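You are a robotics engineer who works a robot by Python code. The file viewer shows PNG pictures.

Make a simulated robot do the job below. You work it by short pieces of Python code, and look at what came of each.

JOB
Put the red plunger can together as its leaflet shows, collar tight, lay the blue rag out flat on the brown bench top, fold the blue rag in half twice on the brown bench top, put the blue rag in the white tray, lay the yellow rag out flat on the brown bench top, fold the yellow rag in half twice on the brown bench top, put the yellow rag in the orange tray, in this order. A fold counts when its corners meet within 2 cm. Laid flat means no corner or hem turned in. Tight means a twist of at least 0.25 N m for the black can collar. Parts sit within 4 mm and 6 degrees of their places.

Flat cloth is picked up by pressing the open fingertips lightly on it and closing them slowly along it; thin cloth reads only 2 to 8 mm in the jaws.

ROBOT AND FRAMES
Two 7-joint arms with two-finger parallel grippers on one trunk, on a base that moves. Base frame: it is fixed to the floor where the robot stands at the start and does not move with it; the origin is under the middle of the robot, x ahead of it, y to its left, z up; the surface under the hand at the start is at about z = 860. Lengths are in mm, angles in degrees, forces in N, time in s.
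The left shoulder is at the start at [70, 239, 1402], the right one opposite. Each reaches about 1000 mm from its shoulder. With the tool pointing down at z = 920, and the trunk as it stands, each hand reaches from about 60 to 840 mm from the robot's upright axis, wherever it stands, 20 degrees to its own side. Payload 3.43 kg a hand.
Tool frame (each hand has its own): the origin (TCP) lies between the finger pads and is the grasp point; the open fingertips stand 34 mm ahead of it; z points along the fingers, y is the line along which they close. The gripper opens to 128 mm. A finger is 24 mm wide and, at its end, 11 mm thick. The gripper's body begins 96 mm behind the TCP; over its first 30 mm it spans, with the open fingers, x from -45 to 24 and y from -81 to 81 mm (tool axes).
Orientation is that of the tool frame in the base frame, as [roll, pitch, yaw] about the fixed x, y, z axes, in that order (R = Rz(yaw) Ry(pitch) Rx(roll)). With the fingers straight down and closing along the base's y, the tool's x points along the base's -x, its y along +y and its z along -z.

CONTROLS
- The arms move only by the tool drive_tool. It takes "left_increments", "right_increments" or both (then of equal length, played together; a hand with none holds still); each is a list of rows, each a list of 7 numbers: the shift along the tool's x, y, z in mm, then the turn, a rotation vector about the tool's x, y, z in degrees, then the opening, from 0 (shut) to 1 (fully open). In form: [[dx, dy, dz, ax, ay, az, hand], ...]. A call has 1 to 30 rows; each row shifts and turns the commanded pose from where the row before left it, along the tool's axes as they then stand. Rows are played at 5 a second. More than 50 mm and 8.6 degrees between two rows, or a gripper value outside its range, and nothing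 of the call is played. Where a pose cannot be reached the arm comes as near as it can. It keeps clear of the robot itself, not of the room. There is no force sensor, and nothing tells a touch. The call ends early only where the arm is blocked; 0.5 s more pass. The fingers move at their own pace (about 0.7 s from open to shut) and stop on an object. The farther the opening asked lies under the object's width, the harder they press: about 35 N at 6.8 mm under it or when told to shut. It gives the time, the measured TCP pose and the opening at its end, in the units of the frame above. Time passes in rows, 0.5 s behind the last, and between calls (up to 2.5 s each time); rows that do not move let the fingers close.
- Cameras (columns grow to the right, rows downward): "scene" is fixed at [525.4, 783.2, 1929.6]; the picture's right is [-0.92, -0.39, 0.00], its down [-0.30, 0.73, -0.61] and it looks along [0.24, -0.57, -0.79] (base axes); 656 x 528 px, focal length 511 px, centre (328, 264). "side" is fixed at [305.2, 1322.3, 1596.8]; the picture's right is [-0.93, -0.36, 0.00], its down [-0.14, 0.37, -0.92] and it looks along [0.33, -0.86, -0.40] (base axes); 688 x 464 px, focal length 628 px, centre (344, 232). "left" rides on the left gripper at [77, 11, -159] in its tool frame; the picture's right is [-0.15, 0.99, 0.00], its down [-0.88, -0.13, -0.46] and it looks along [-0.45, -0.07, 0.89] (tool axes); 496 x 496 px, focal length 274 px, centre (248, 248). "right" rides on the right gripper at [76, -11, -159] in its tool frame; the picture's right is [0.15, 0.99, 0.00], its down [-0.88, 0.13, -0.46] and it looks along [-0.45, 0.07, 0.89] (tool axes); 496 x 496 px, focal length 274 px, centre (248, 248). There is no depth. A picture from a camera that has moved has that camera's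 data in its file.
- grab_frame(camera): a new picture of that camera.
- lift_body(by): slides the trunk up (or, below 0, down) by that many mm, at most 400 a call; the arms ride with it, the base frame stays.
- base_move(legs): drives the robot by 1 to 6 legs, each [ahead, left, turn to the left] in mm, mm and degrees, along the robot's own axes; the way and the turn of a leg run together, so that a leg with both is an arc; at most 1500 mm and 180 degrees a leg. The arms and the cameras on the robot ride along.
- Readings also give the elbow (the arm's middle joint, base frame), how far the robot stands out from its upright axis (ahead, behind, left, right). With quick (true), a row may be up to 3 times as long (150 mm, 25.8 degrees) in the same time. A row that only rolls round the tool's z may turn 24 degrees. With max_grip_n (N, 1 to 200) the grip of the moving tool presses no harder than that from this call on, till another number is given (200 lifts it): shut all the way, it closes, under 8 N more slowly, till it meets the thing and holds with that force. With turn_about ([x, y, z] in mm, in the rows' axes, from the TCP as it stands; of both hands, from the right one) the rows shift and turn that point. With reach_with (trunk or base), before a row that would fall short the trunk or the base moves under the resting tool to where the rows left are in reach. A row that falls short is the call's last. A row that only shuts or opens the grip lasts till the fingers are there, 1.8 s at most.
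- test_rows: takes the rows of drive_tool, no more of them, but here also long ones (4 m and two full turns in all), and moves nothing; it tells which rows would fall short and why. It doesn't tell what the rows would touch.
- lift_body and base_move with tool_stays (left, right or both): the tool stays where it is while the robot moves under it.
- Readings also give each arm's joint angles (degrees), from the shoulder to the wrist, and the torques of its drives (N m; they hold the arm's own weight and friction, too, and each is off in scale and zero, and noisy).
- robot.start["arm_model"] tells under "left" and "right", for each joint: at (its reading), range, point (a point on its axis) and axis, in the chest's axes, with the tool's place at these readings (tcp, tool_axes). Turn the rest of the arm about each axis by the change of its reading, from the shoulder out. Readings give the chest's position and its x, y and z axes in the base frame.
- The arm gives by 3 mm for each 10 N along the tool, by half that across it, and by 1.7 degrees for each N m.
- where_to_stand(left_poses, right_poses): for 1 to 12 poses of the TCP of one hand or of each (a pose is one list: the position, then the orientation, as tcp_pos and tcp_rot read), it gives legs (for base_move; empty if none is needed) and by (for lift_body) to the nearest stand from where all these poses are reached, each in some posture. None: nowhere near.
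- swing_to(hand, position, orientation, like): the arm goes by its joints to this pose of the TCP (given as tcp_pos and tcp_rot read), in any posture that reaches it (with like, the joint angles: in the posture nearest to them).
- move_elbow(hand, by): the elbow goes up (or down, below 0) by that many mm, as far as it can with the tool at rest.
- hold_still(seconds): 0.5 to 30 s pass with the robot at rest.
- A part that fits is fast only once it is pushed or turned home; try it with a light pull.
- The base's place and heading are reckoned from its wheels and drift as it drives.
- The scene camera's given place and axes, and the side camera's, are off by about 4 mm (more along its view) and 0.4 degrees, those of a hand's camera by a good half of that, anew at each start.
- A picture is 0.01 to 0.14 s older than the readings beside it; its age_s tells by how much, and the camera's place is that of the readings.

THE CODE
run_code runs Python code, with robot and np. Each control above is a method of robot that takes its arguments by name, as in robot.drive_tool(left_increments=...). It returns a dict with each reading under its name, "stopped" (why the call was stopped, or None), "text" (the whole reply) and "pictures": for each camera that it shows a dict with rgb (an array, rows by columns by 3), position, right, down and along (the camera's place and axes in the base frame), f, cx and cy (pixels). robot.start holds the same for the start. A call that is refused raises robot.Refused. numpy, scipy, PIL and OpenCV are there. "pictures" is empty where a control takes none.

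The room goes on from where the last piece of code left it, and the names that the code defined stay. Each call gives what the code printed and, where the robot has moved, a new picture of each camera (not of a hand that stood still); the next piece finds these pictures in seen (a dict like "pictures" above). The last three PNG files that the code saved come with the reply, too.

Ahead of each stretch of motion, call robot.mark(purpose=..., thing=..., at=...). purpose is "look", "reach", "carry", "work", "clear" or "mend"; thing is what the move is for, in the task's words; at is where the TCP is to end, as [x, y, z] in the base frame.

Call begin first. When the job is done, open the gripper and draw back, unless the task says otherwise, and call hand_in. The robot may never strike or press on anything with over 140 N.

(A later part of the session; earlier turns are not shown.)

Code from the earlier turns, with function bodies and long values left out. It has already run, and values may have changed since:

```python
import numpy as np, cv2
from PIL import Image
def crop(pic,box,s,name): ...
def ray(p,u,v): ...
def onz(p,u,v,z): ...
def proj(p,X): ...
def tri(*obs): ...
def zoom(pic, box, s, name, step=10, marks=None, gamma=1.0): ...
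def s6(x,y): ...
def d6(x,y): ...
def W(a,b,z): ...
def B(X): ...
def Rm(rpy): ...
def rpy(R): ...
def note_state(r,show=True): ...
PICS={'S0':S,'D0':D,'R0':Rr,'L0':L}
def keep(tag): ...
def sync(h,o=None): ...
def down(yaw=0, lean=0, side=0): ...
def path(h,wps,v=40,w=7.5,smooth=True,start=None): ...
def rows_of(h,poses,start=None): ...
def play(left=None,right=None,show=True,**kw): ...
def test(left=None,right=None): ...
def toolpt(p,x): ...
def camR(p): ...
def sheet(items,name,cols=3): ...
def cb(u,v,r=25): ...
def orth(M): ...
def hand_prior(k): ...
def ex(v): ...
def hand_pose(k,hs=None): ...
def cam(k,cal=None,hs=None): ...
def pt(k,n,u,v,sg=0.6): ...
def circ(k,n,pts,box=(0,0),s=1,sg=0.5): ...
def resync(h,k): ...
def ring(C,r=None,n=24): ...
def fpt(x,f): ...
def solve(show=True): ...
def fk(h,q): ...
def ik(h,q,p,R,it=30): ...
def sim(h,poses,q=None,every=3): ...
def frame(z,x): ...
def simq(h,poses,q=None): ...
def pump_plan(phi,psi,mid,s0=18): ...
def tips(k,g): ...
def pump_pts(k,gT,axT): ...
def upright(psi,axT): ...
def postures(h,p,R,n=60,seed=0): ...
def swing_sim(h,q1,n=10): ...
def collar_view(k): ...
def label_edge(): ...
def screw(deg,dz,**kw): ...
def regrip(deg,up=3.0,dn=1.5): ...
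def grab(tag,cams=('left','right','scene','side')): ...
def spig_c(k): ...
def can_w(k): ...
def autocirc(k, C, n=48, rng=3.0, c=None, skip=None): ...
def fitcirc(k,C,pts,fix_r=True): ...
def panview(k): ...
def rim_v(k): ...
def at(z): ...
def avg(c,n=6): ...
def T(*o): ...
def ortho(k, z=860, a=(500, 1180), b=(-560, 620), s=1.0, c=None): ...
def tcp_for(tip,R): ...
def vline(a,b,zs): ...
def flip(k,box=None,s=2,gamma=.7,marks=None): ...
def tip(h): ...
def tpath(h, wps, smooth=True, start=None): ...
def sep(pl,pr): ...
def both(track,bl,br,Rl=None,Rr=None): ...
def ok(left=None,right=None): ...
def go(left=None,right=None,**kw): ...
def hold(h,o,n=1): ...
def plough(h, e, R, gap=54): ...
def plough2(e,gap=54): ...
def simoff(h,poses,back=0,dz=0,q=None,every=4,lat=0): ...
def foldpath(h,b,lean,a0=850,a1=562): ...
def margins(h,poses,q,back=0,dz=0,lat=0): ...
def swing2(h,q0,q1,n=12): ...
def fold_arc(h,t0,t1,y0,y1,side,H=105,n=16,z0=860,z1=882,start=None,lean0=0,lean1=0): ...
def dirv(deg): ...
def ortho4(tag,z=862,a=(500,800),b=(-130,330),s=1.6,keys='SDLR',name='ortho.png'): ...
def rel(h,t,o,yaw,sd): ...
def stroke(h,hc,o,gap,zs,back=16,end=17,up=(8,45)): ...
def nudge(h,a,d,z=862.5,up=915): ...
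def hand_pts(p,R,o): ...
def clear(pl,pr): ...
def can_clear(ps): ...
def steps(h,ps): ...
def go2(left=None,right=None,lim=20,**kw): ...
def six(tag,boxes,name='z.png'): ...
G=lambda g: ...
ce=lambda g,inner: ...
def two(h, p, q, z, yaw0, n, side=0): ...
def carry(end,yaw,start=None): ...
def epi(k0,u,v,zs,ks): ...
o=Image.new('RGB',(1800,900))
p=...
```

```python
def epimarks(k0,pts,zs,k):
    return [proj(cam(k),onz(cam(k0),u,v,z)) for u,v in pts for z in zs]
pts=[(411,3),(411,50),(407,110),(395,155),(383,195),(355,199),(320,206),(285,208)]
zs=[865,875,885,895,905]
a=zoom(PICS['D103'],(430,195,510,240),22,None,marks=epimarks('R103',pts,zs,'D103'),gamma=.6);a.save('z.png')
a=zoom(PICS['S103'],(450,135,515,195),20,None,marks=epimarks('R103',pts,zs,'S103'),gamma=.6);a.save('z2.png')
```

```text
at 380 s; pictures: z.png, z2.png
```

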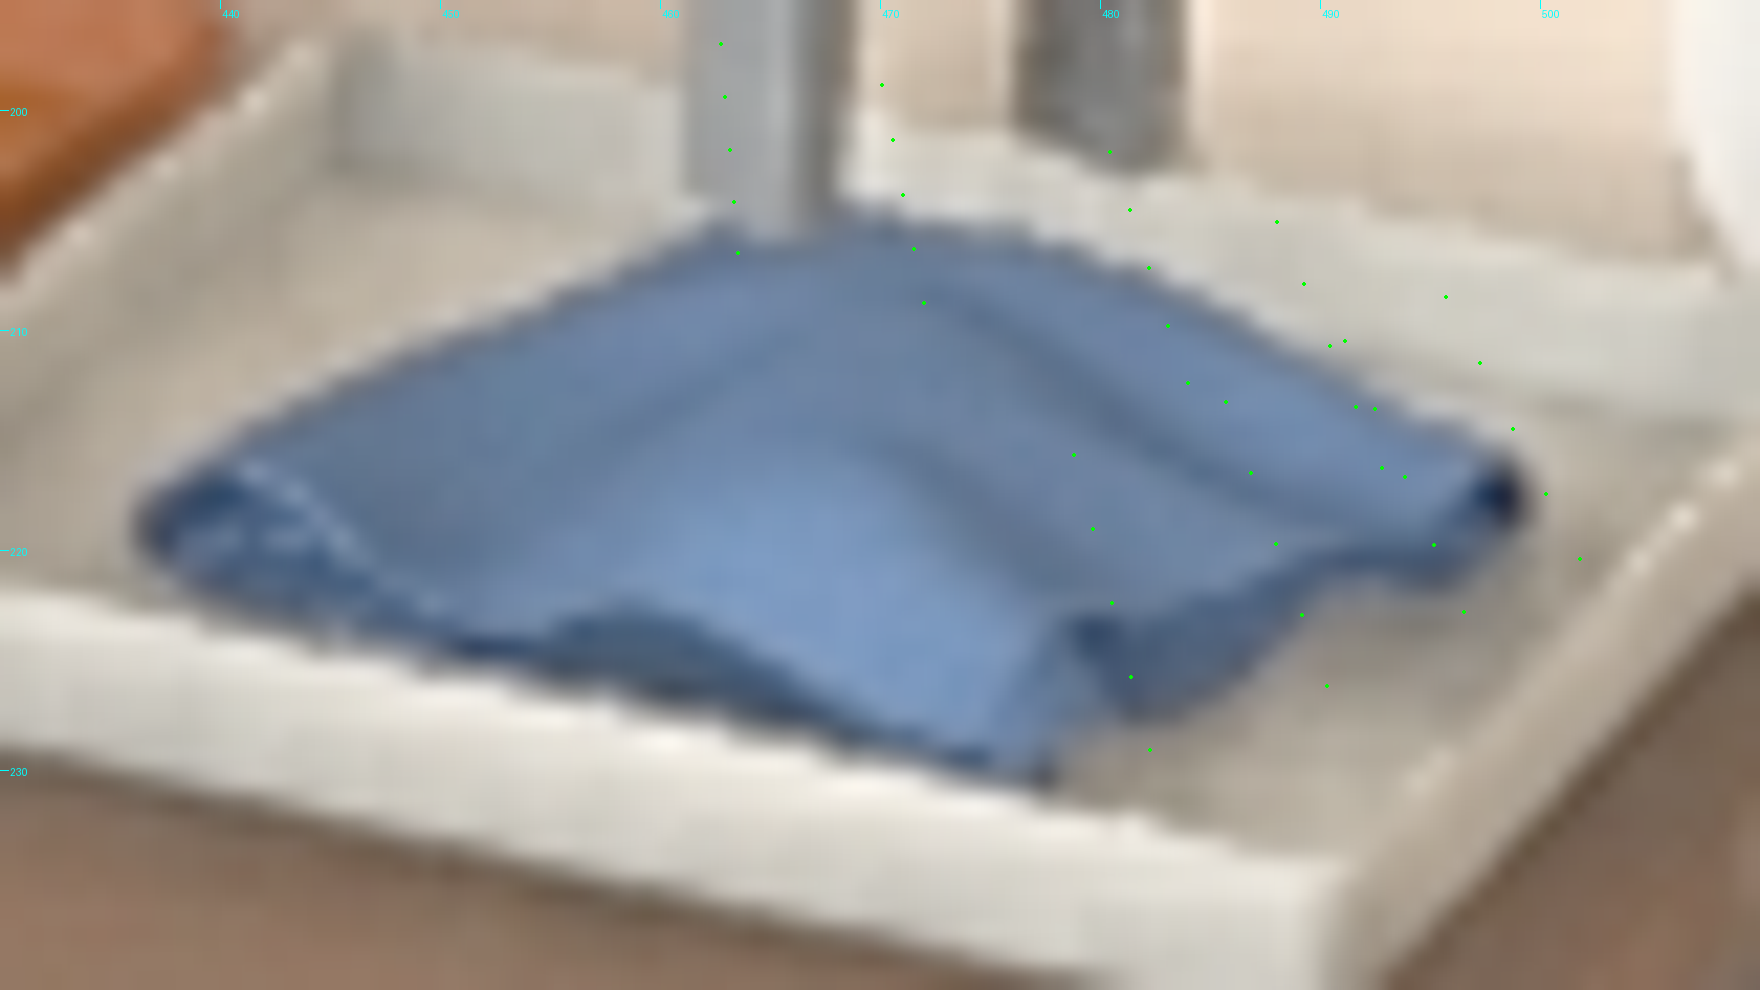

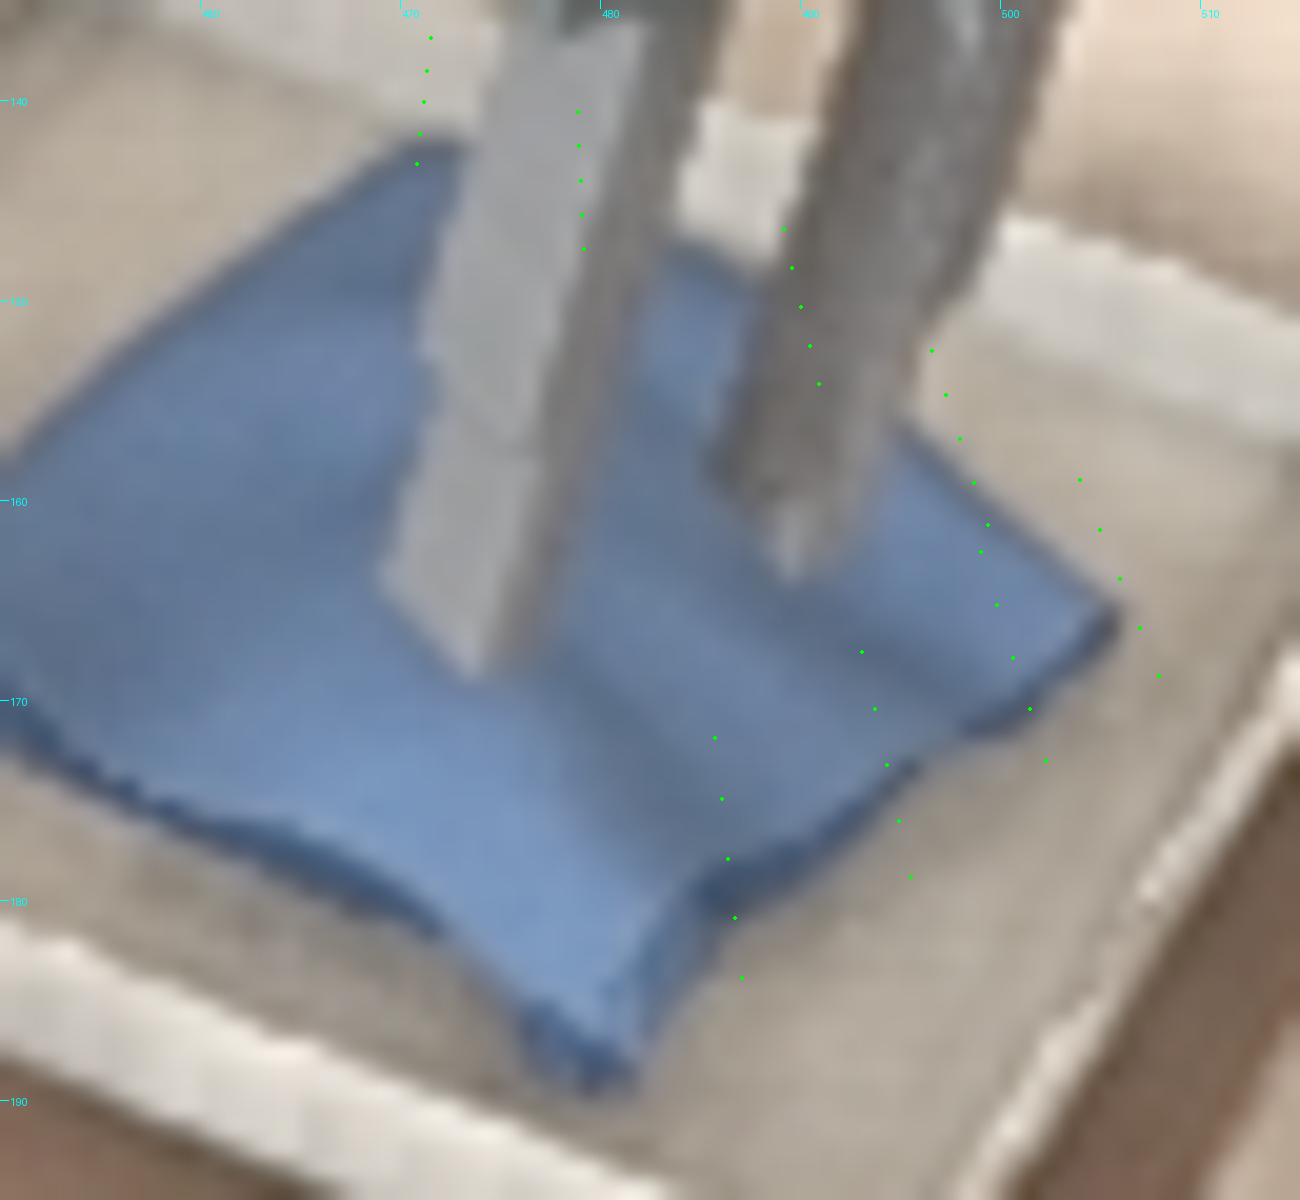

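```python
for u,v in [(478,231),(481,227.5),(484,227),(487,224.5),(490,222),(493,221.7),(496,221.5)]:
    print((u,v),B(onz(cam('D103'),u,v,864)))
for u,v in [(485,181),(490,179),(495,174),(497,172),(501,172)]:
    print((u,v),B(onz(cam('S103'),u,v,864)))
a=zoom(PICS['R103'],(225,60,430,240),8,None,gamma=.8);a.save('z.png')
```

```text
(478, 231) [ 588.2 -324.9  864. ]
(481, 227.5) [ 589. -355.  864.]
(484, 227) [ 582.5 -363.3  864. ]
(487, 224.5) [ 580.8 -386.8  864. ]
(490, 222) [ 579.1 -410.7  864. ]
(493, 221.7) [ 571.9 -417.7  864. ]
(496, 221.5) [ 564.4 -423.9  864. ]
(485, 181) [ 591.1 -352.4  864. ]
(490, 179) [ 581.5 -368.5  864. ]
(495, 174) [ 576.6 -397.4  864. ]
(497, 172) [ 574.6 -409.1  864. ]
(501, 172) [ 564.2 -415.5  864. ]
at 380 s; pictures: z.png
```

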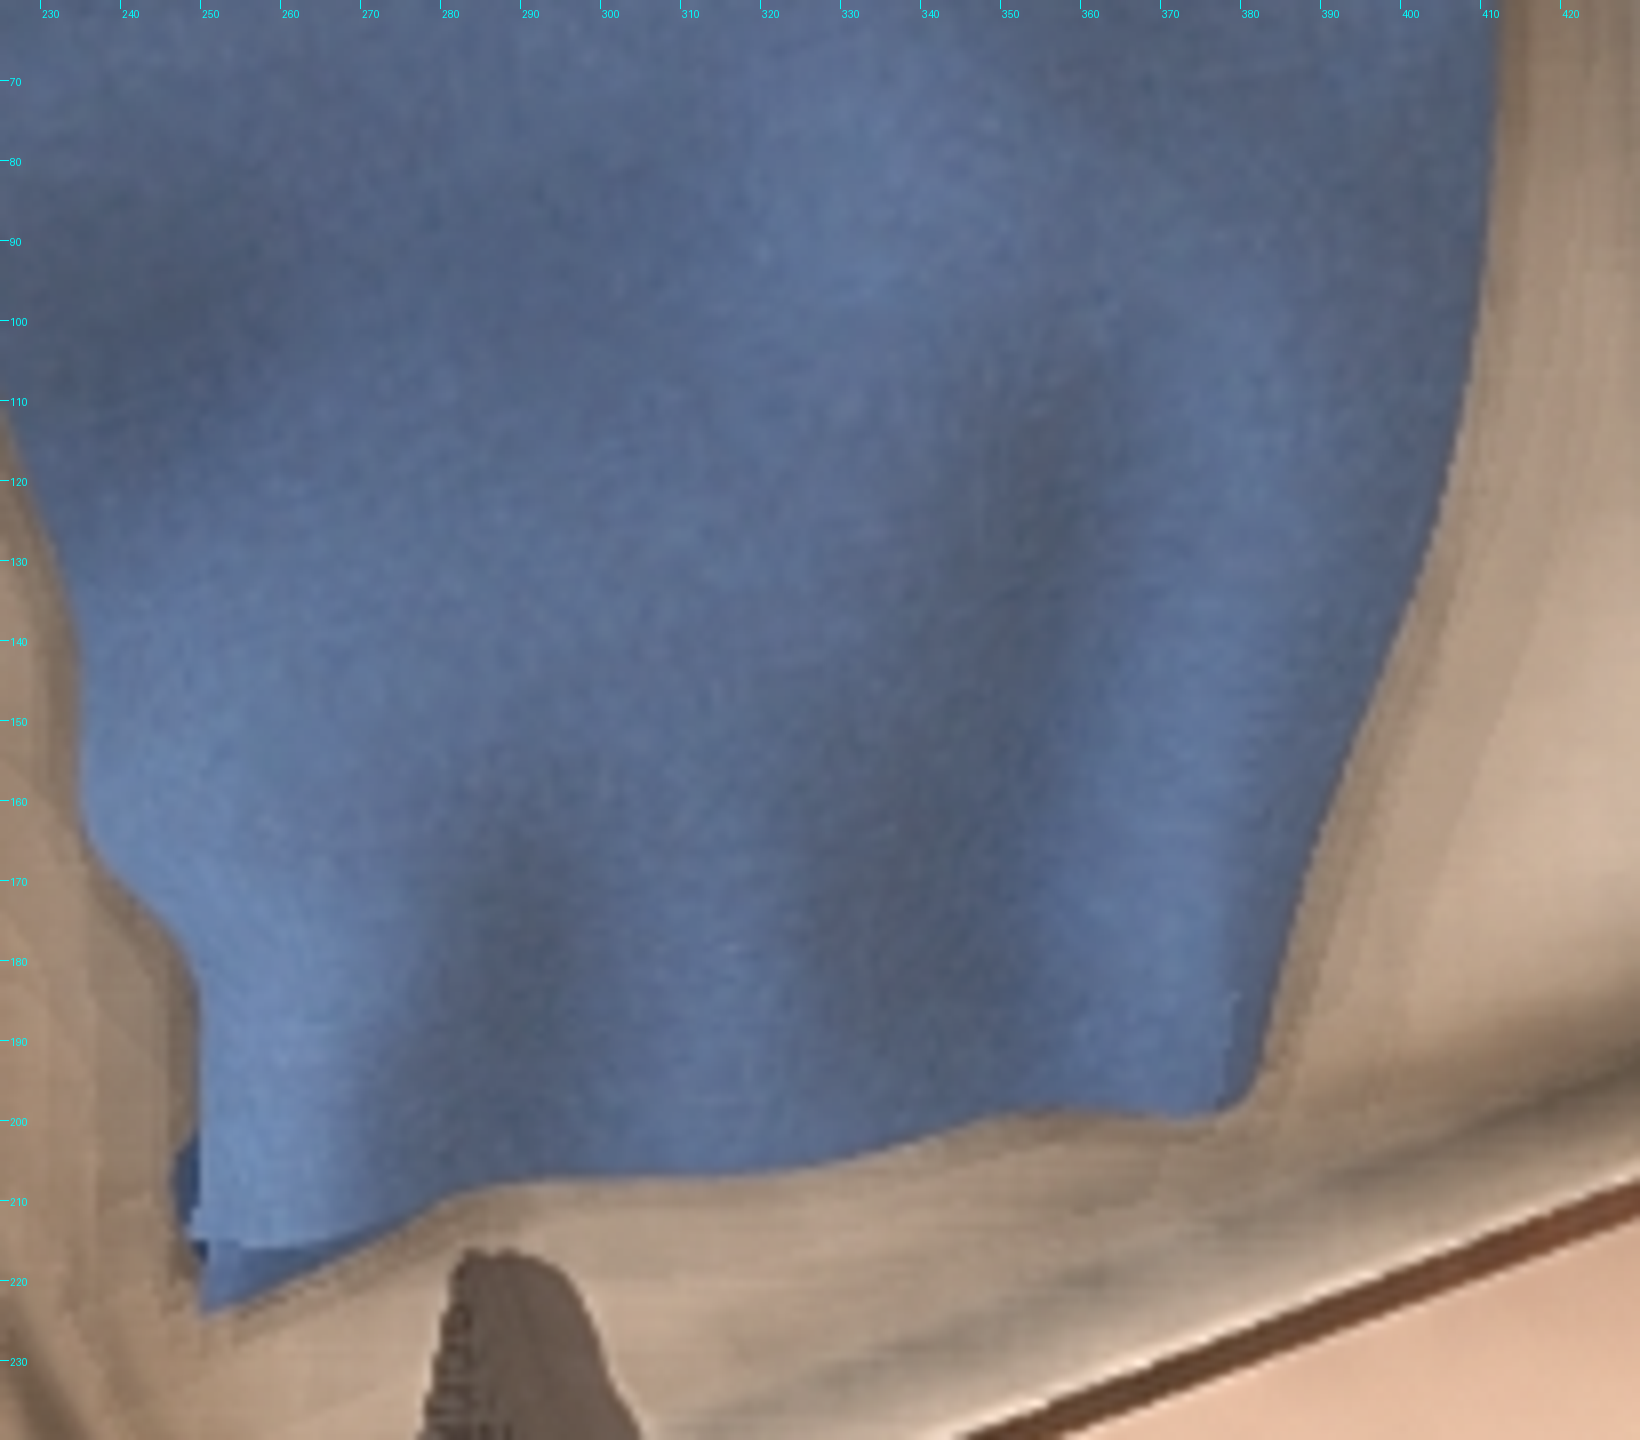

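```python
def vis(k,X):
    uv=proj(cam(k),X);c=cam(k);d=(X-np.array(c['position']))@np.array(c['along'])
    h,w=c['rgb'].shape[:2]
    return d>0 and 30<uv[0]<w-30 and 30<uv[1]<h-30,d,uv
X=W(1000,-90,870);res=[]
for k in PICS:
    try:
        v,d,uv=vis(k,X)
    except Exception as e: continue
    if v:
        rgb=PICS[k]['rgb'].astype(int);m=(rgb[...,0]>1.0*rgb[...,1])&(rgb[...,1]>rgb[...,2]*1.9)&(rgb[...,0]<1.35*rgb[...,1])&(rgb[...,1]>60)
        res.append((int(m.sum()),k,round(d),uv.round()))
res.sort(key=lambda r:-r[0]);print(res[:25])
```

```text
[(4627, 'L8', 741, array([178., 111.])), (3665, 'L53', 553, array([407., 228.])), (3396, 'L35', 670, array([139., 265.])), (3392, 'L36', 670, array([139., 264.])), (3383, 'L38', 670, array([139., 264.])), (3342, 'L37', 670, array([139., 264.])), (3066, 'S70', 1528, array([323., 181.])), (3061, 'S58', 1528, array([323., 181.])), (3061, 'S68', 1528, array([323., 181.])), (3053, 'S57', 1528, array([323., 181.])), (3041, 'S69', 1528, array([323., 181.])), (3034, 'S74', 1528, array([323., 181.])), (2720, 'S75', 1528, array([323., 181.])), (2637, 'S59', 1528, array([323., 181.])), (2593, 'S66', 1528, array([323., 181.])), (2588, 'S61', 1528, array([323., 181.])), (2585, 'S62', 1528, array([323., 181.])), (2581, 'S65', 1528, array([323., 181.])), (2522, 'D74', 1861, array([318., 229.])), (2519, 'D32', 1861, array([318., 229.])), (2519, 'D58', 1861, array([318., 229.])), (2506, 'D57', 1861, array([318., 229.])), (2505, 'D70', 1861, array([318., 229.])), (2503, 'S72', 1528, array([323., 181.])), (2502, 'D69', 1861, array([318., 229.]))]
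at 380 s; pictures: none, as the robot has not moved
```

```python
print([r for r in res if r[1][0] in 'LR'][:20])
sheet([('L53',(330,160,496,326),5.5),('L35',(70,190,236,356),5.5),('S70',(275,135,375,235),9),('D70',(270,185,370,265),9)],'z.png',cols=2)
o=Image.new('RGB',(1800,900))
o.paste(ortho('L53',866,a=(870,1170),b=(-250,50),s=3),(0,0));o.paste(ortho('L35',866,a=(870,1170),b=(-250,50),s=3),(900,0));o.save('z2.png')
```

```text
[(4627, 'L8', 741, array([178., 111.])), (3665, 'L53', 553, array([407., 228.])), (3396, 'L35', 670, array([139., 265.])), (3392, 'L36', 670, array([139., 264.])), (3383, 'L38', 670, array([139., 264.])), (3342, 'L37', 670, array([139., 264.])), (1441, 'R62', 266, array([108., 218.])), (1305, 'R65', 221, array([ 68., 240.])), (1173, 'R63', 266, array([108., 218.])), (1097, 'R64', 266, array([108., 218.])), (756, 'R61', 204, array([ 65., 250.])), (715, 'R11', 230, array([ 86., 306.])), (510, 'R10', 309, array([121., 256.])), (477, 'R1', 670, array([251., 303.])), (458, 'R8', 668, array([250., 302.])), (457, 'R9', 661, array([206., 297.])), (455, 'R2', 668, array([251., 303.])), (449, 'R3', 668, array([251., 302.])), (410, 'R7', 669, array([250., 302.])), (398, 'R6', 669, array([250., 302.]))]
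at 380 s; pictures: z.png, z2.png
```

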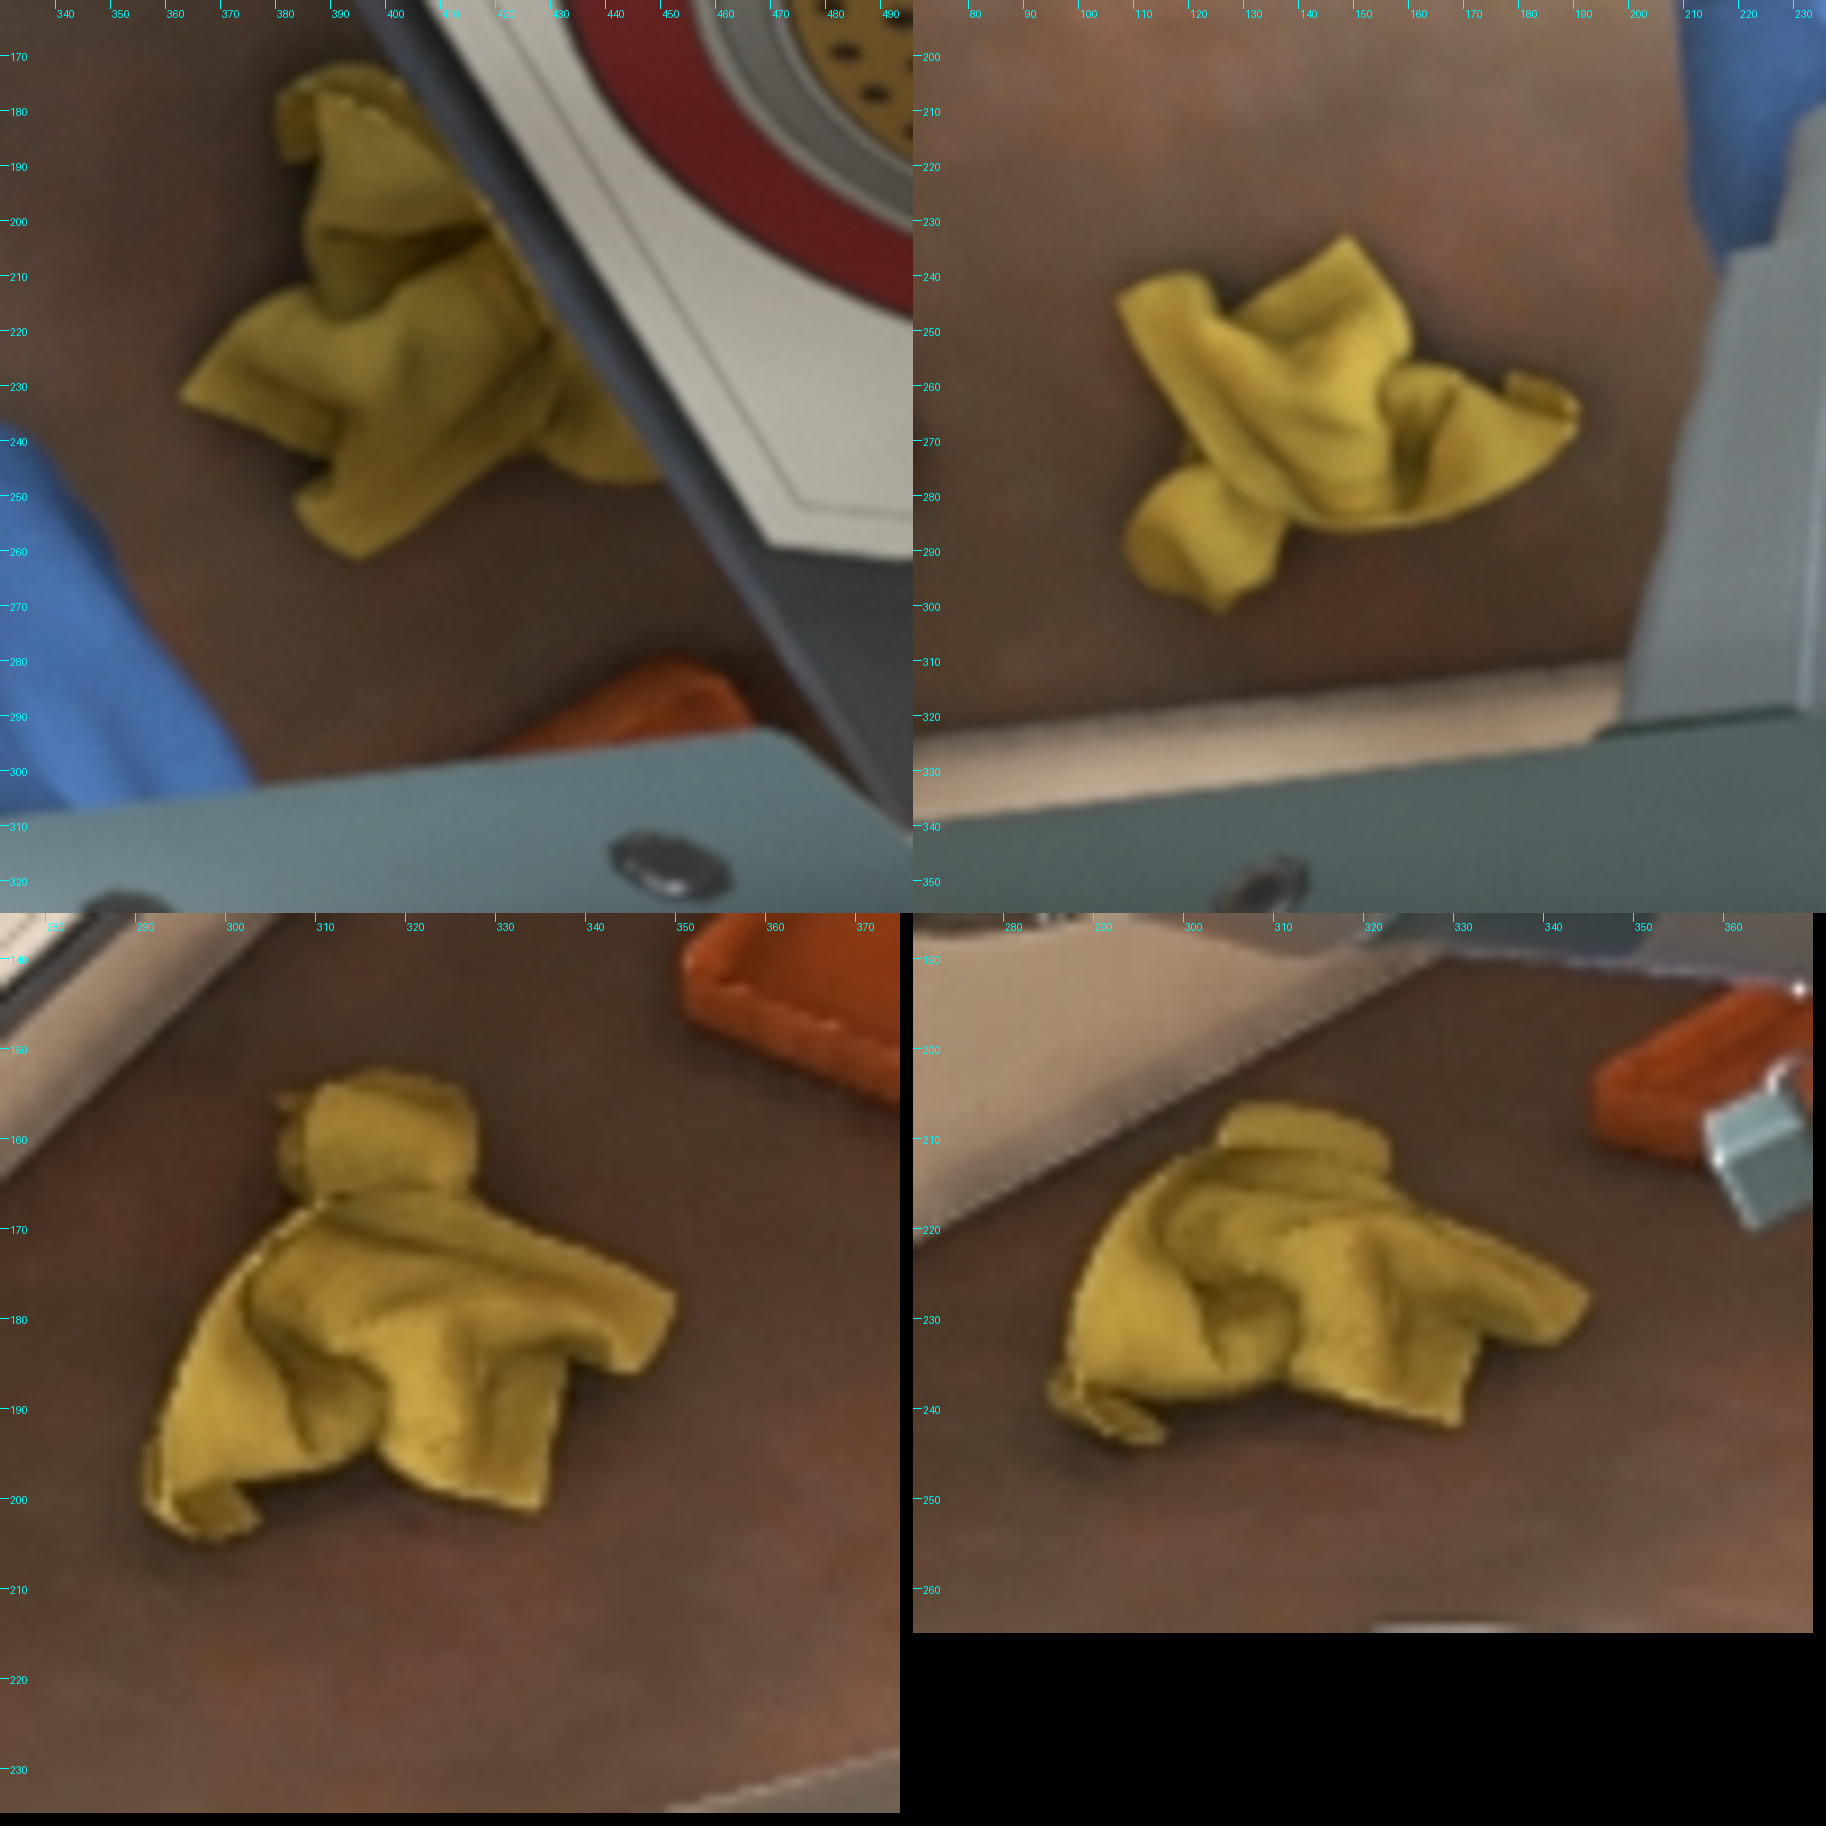

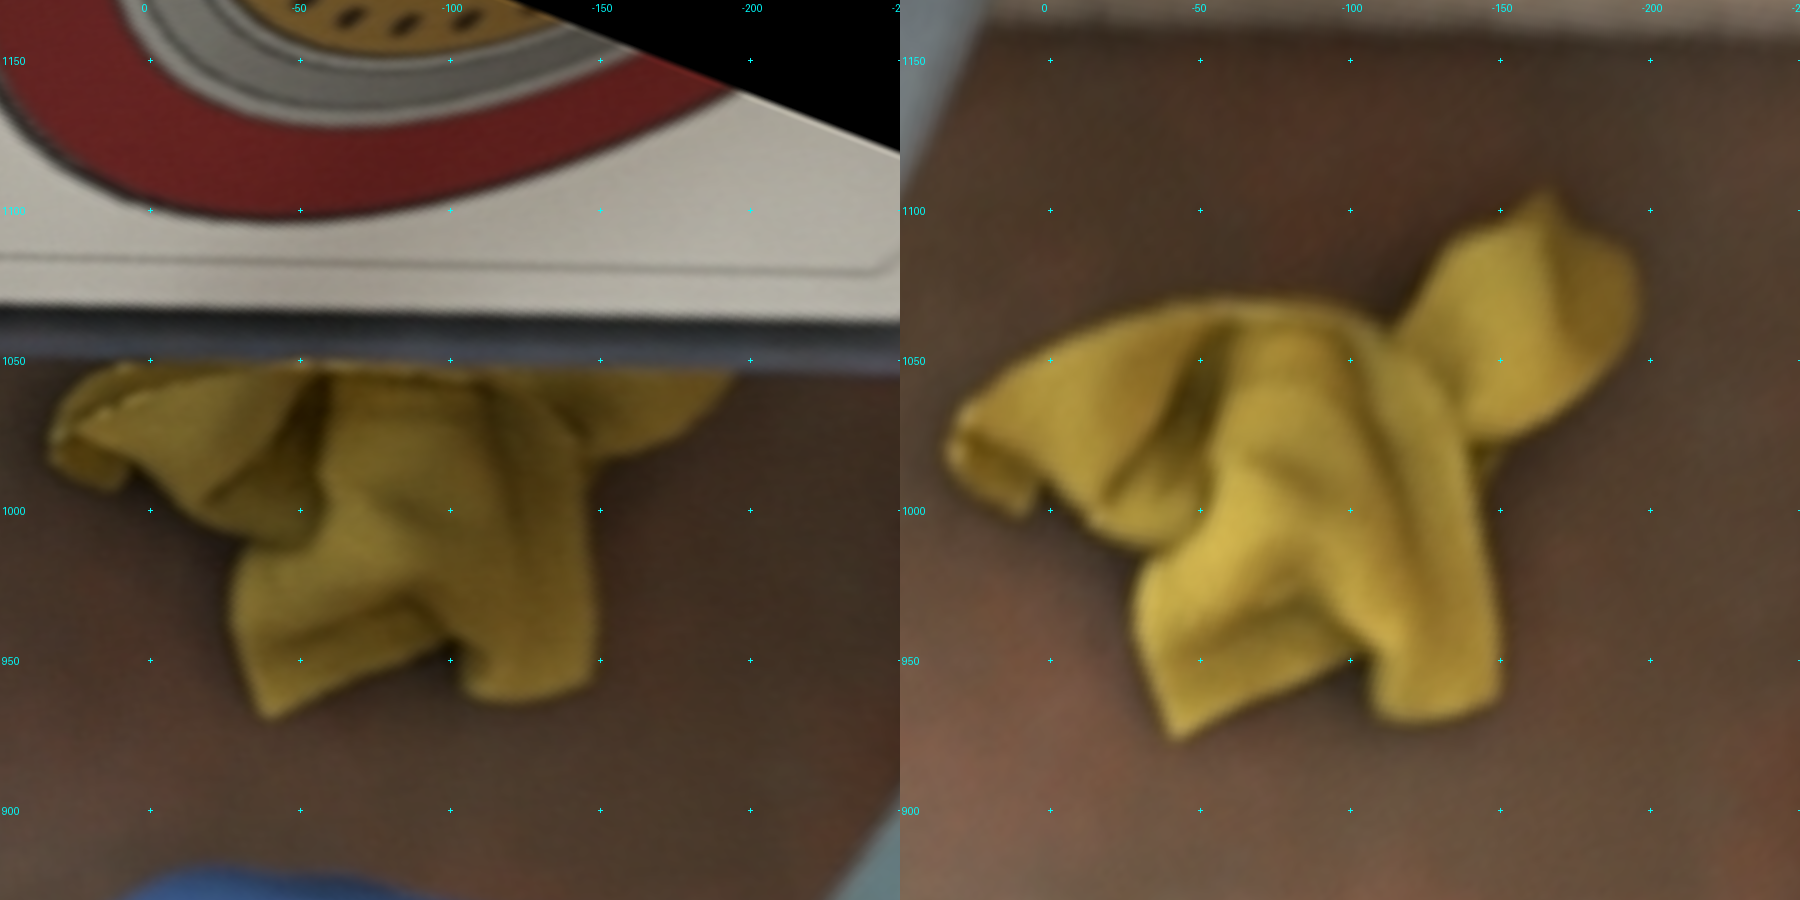

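```python
p=tpath('right',[dict(t=(575,-335,955),R=down(85,10),n=8),dict(t=(522,-375,905),R=down(28,32),n=9)])
print(steps('right',p));q=sim('right',p,every=3);print(simq('right',p)[1:])
P,R,o=p[-1];print('cam',B(P+R@np.array([76,-11,-159])))
print(ok(None,p))
```

```text
(np.float64(11.0), np.float64(7.7))
0 tcp [ 608. -317.  984.] q [  87.   88. -117.  115.   77.  -63. -111.] elb [ 338. -445. 1379.] wr [ 609. -319. 1220.] e 0.1
3 tcp [ 595. -326.  986.] q [  87.   90. -117.  113.   82.  -62.  -96.] elb [ 319. -447. 1380.] wr [ 599. -345. 1221.] e 0.2
6 tcp [ 582. -336.  988.] q [  87.   93. -117.  112.   87.  -60.  -80.] elb [ 295. -448. 1381.] wr [ 582. -370. 1221.] e 0.2
9 tcp [ 563. -349.  980.] q [  87.   98. -119.  111.   92.  -53.  -68.] elb [ 257. -446. 1382.] wr [ 544. -401. 1209.] e 0.0
12 tcp [ 540. -364.  962.] q [  86.  104. -124.  109.   98.  -40.  -63.] elb [ 213. -440. 1383.] wr [ 485. -429. 1182.] e 0.0
15 tcp [ 518. -378.  943.] q [  87.  109. -131.  108.  106.  -27.  -59.] elb [ 176. -431. 1380.] wr [ 425. -442. 1150.] e 0.0
17 tcp [ 506. -384.  934.] q [  89.  111. -136.  108.  111.  -21.  -58.] elb [ 159. -426. 1375.] wr [ 396. -442. 1134.] e 0.3
(np.float64(0.2533028249692837), array([81., 36., 11., 29., 53., 52., 61.]))
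cam [ 380.  -463.  1028.4]
True
at 380 s; pictures: scene, side
```

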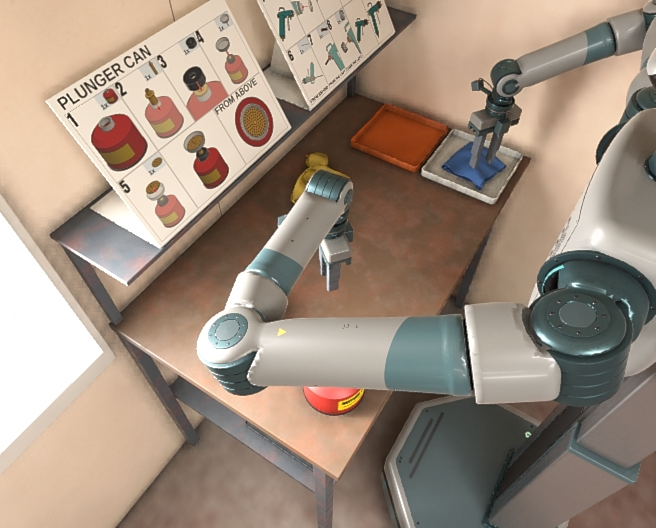

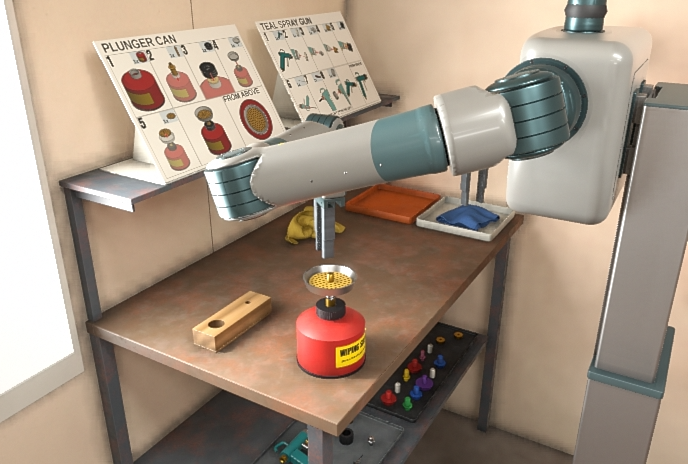

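```python
robot.mark(purpose='look',thing='blue rag',at=list(p[-1][0]))
go2(None,p)
grab(104)
uv=proj(cam('R104'),W(np.array(570.),-400,870)) if False else proj(cam('R104'),W(570,-400,870));print(uv)
u,v=int(uv[0]),int(uv[1])
zoom(PICS['R104'],(max(0,u-130),max(0,v-90),u+110,v+110),7,'z.png',gamma=.7)
sheet([('S104',(435,130,515,195),11.5),('D104',(430,195,510,240),11.5)],'z2.png',cols=2)
```

```text
clear 461 can 91 [(np.float64(11.0), np.float64(7.7))]
t 384.1 stopped None
  left [777.9, 171.0, 1045.3] bench [ 739.   297.  1045.3] [-180.0, 0.1, 40.7] gap 32.4 q [72.5, 27.5, -86.5, 112.9, 73.9, -91.5, -44.8] elb [ 675.  631. 1279.]
  right [437.4, -460.3, 934.9] bench [ 507.4 -381.8  934.9] [179.9, 31.7, -161.5] gap 43.3 q [87.7, 110.7, -134.8, 107.5, 112.9, -20.6, -59.7] elb [ 164. -423. 1382.]
  err right [1.3 1.7 1.1] [-0.07  0.3   0.05] tq [-2.14, 2.2, 6.5, 1.83, -0.01, 0.58, -0.01]
[199.45984918 207.00556834]
at 384 s; pictures: scene, right, side, z.png, z2.png
```

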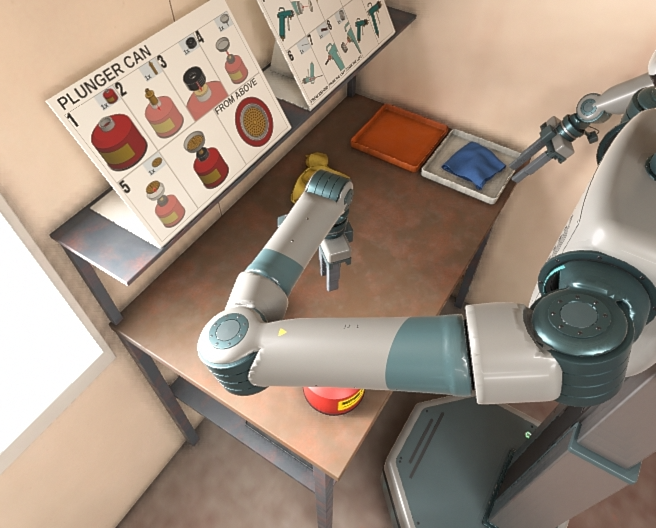

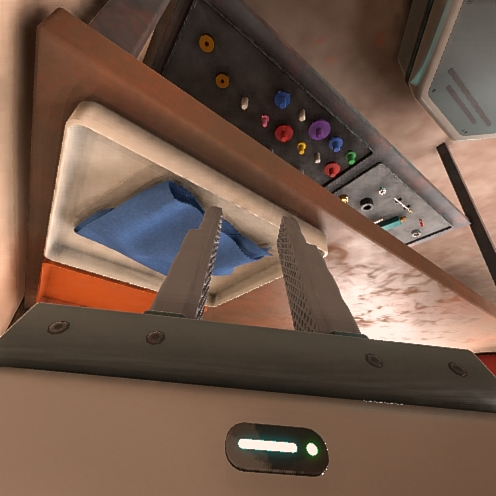

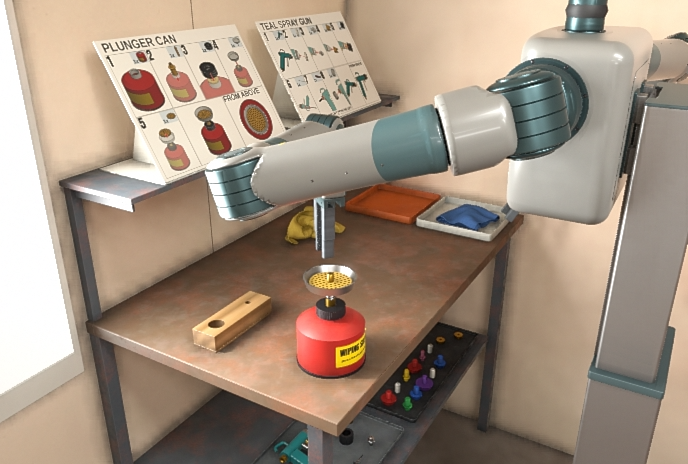

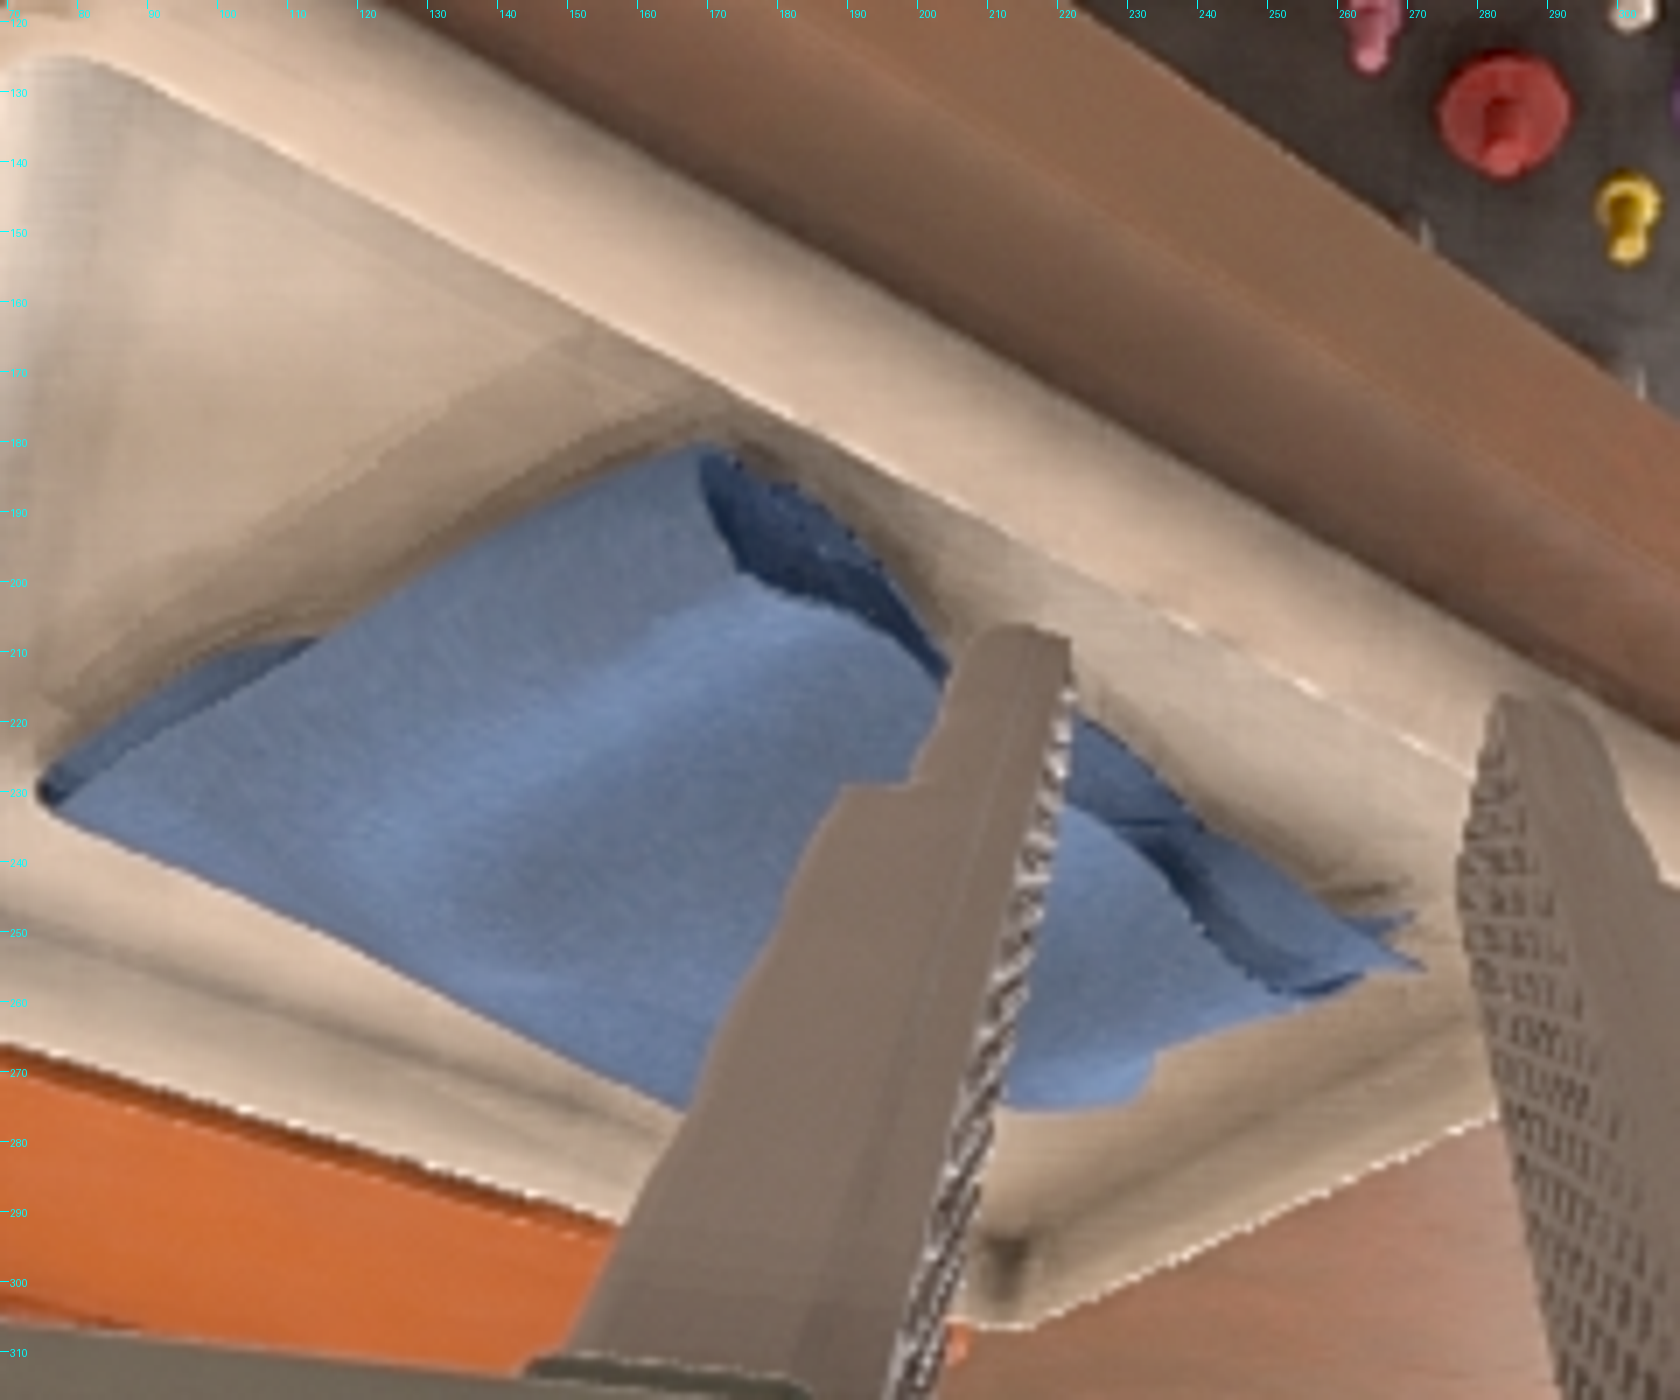

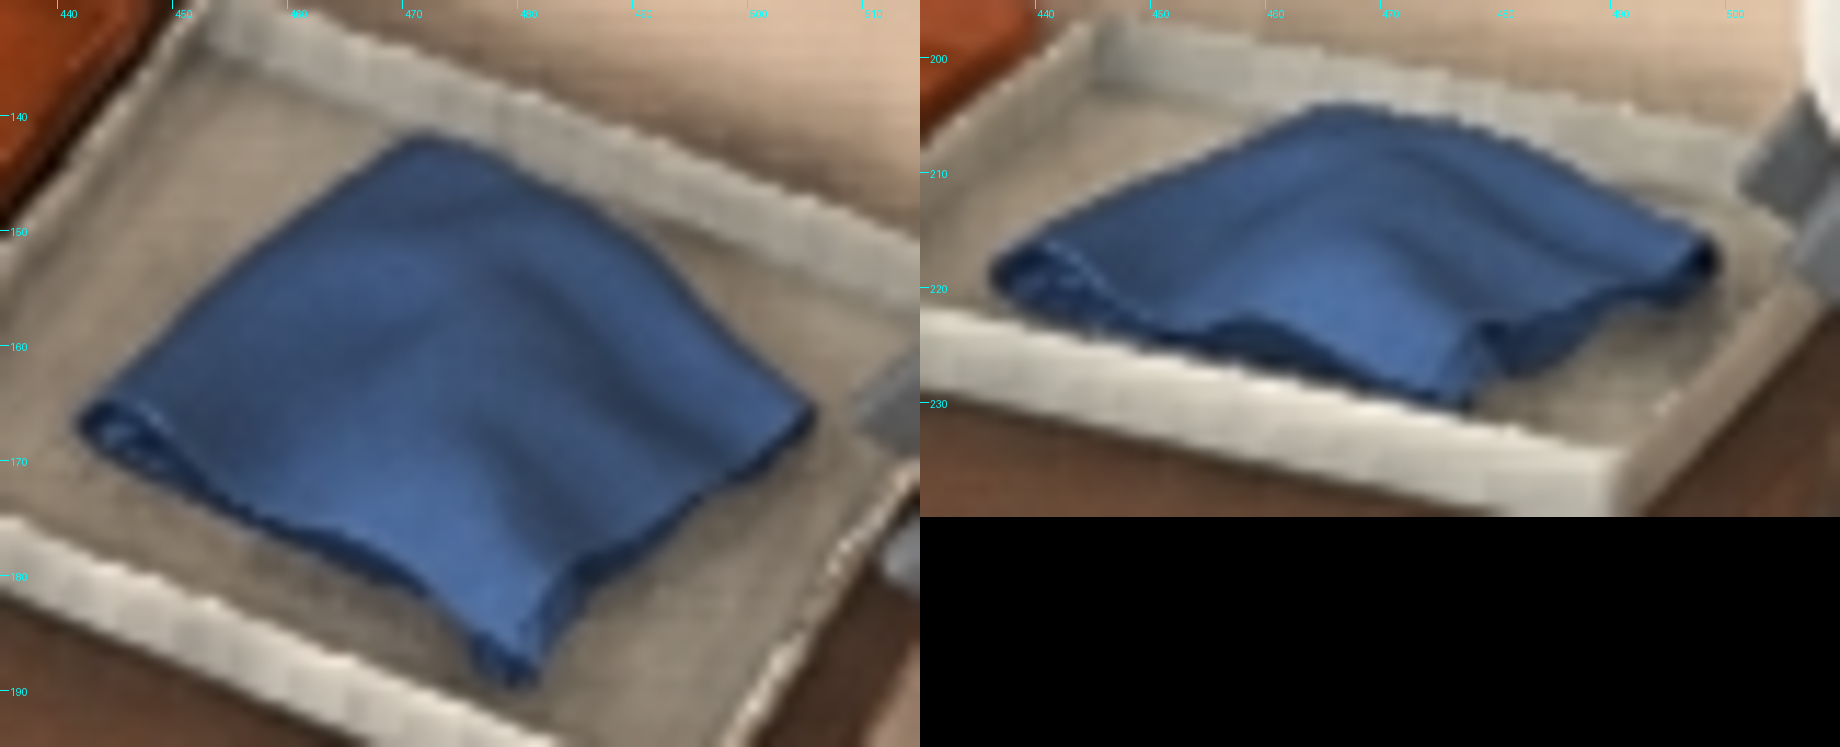

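```python
sheet([('R103',(225,185,285,235),15),('R104',(225,225,285,275),15)],'z.png',cols=2)
print('c a',T(('R103',250.5,224.5),('R104',272.5,255.5)))
print('c a2',T(('R103',250.5,224.5),('R104',271,248)))
print('top',T(('R103',248.5,214.5),('R104',257,259.5)))
print('c b',T(('R103',249,217.5),('R104',264,256.5)))
print('c b2',T(('R103',249,217.5),('R104',271,248)))
print('A2',T(('R103',380,198),('R104',169,184)))
print('F',T(('R103',411,3),('R104',76,231)))
for z in(862,866,870): print(z,B(onz(cam('R104'),113,208,z)),B(onz(cam('R104'),271,248,z)))
ortho4(103,z=868,a=(560,660),b=(-380,-270),s=8,keys='RS')
```

```text
c a (array([ 583.7, -303.5,  876.6]), [0.4, 0.4])
c a2 (array([ 582.2, -304.4,  869.1]), [1.9, 1.9])
top (array([ 597.5, -310. ,  879.9]), [3.1, 3.1])
c b (array([ 592.1, -306.8,  876.3]), [1.2, 1.2])
c b2 (array([ 587.3, -303.4,  865.2]), [0.7, 0.7])
A2 (array([ 554.1, -433.3,  874.9]), [0.8, 0.8])
F (array([ 693.4, -487.6,  872.3]), [1.4, 1.4])
862 [ 638.1 -462.9  862. ] [ 591.3 -299.5  862. ]
866 [ 631.9 -463.   866. ] [ 586.2 -303.5  866. ]
870 [ 625.6 -463.1  870. ] [ 581.1 -307.5  870. ]
at 384 s; pictures: z.png, ortho.png
```

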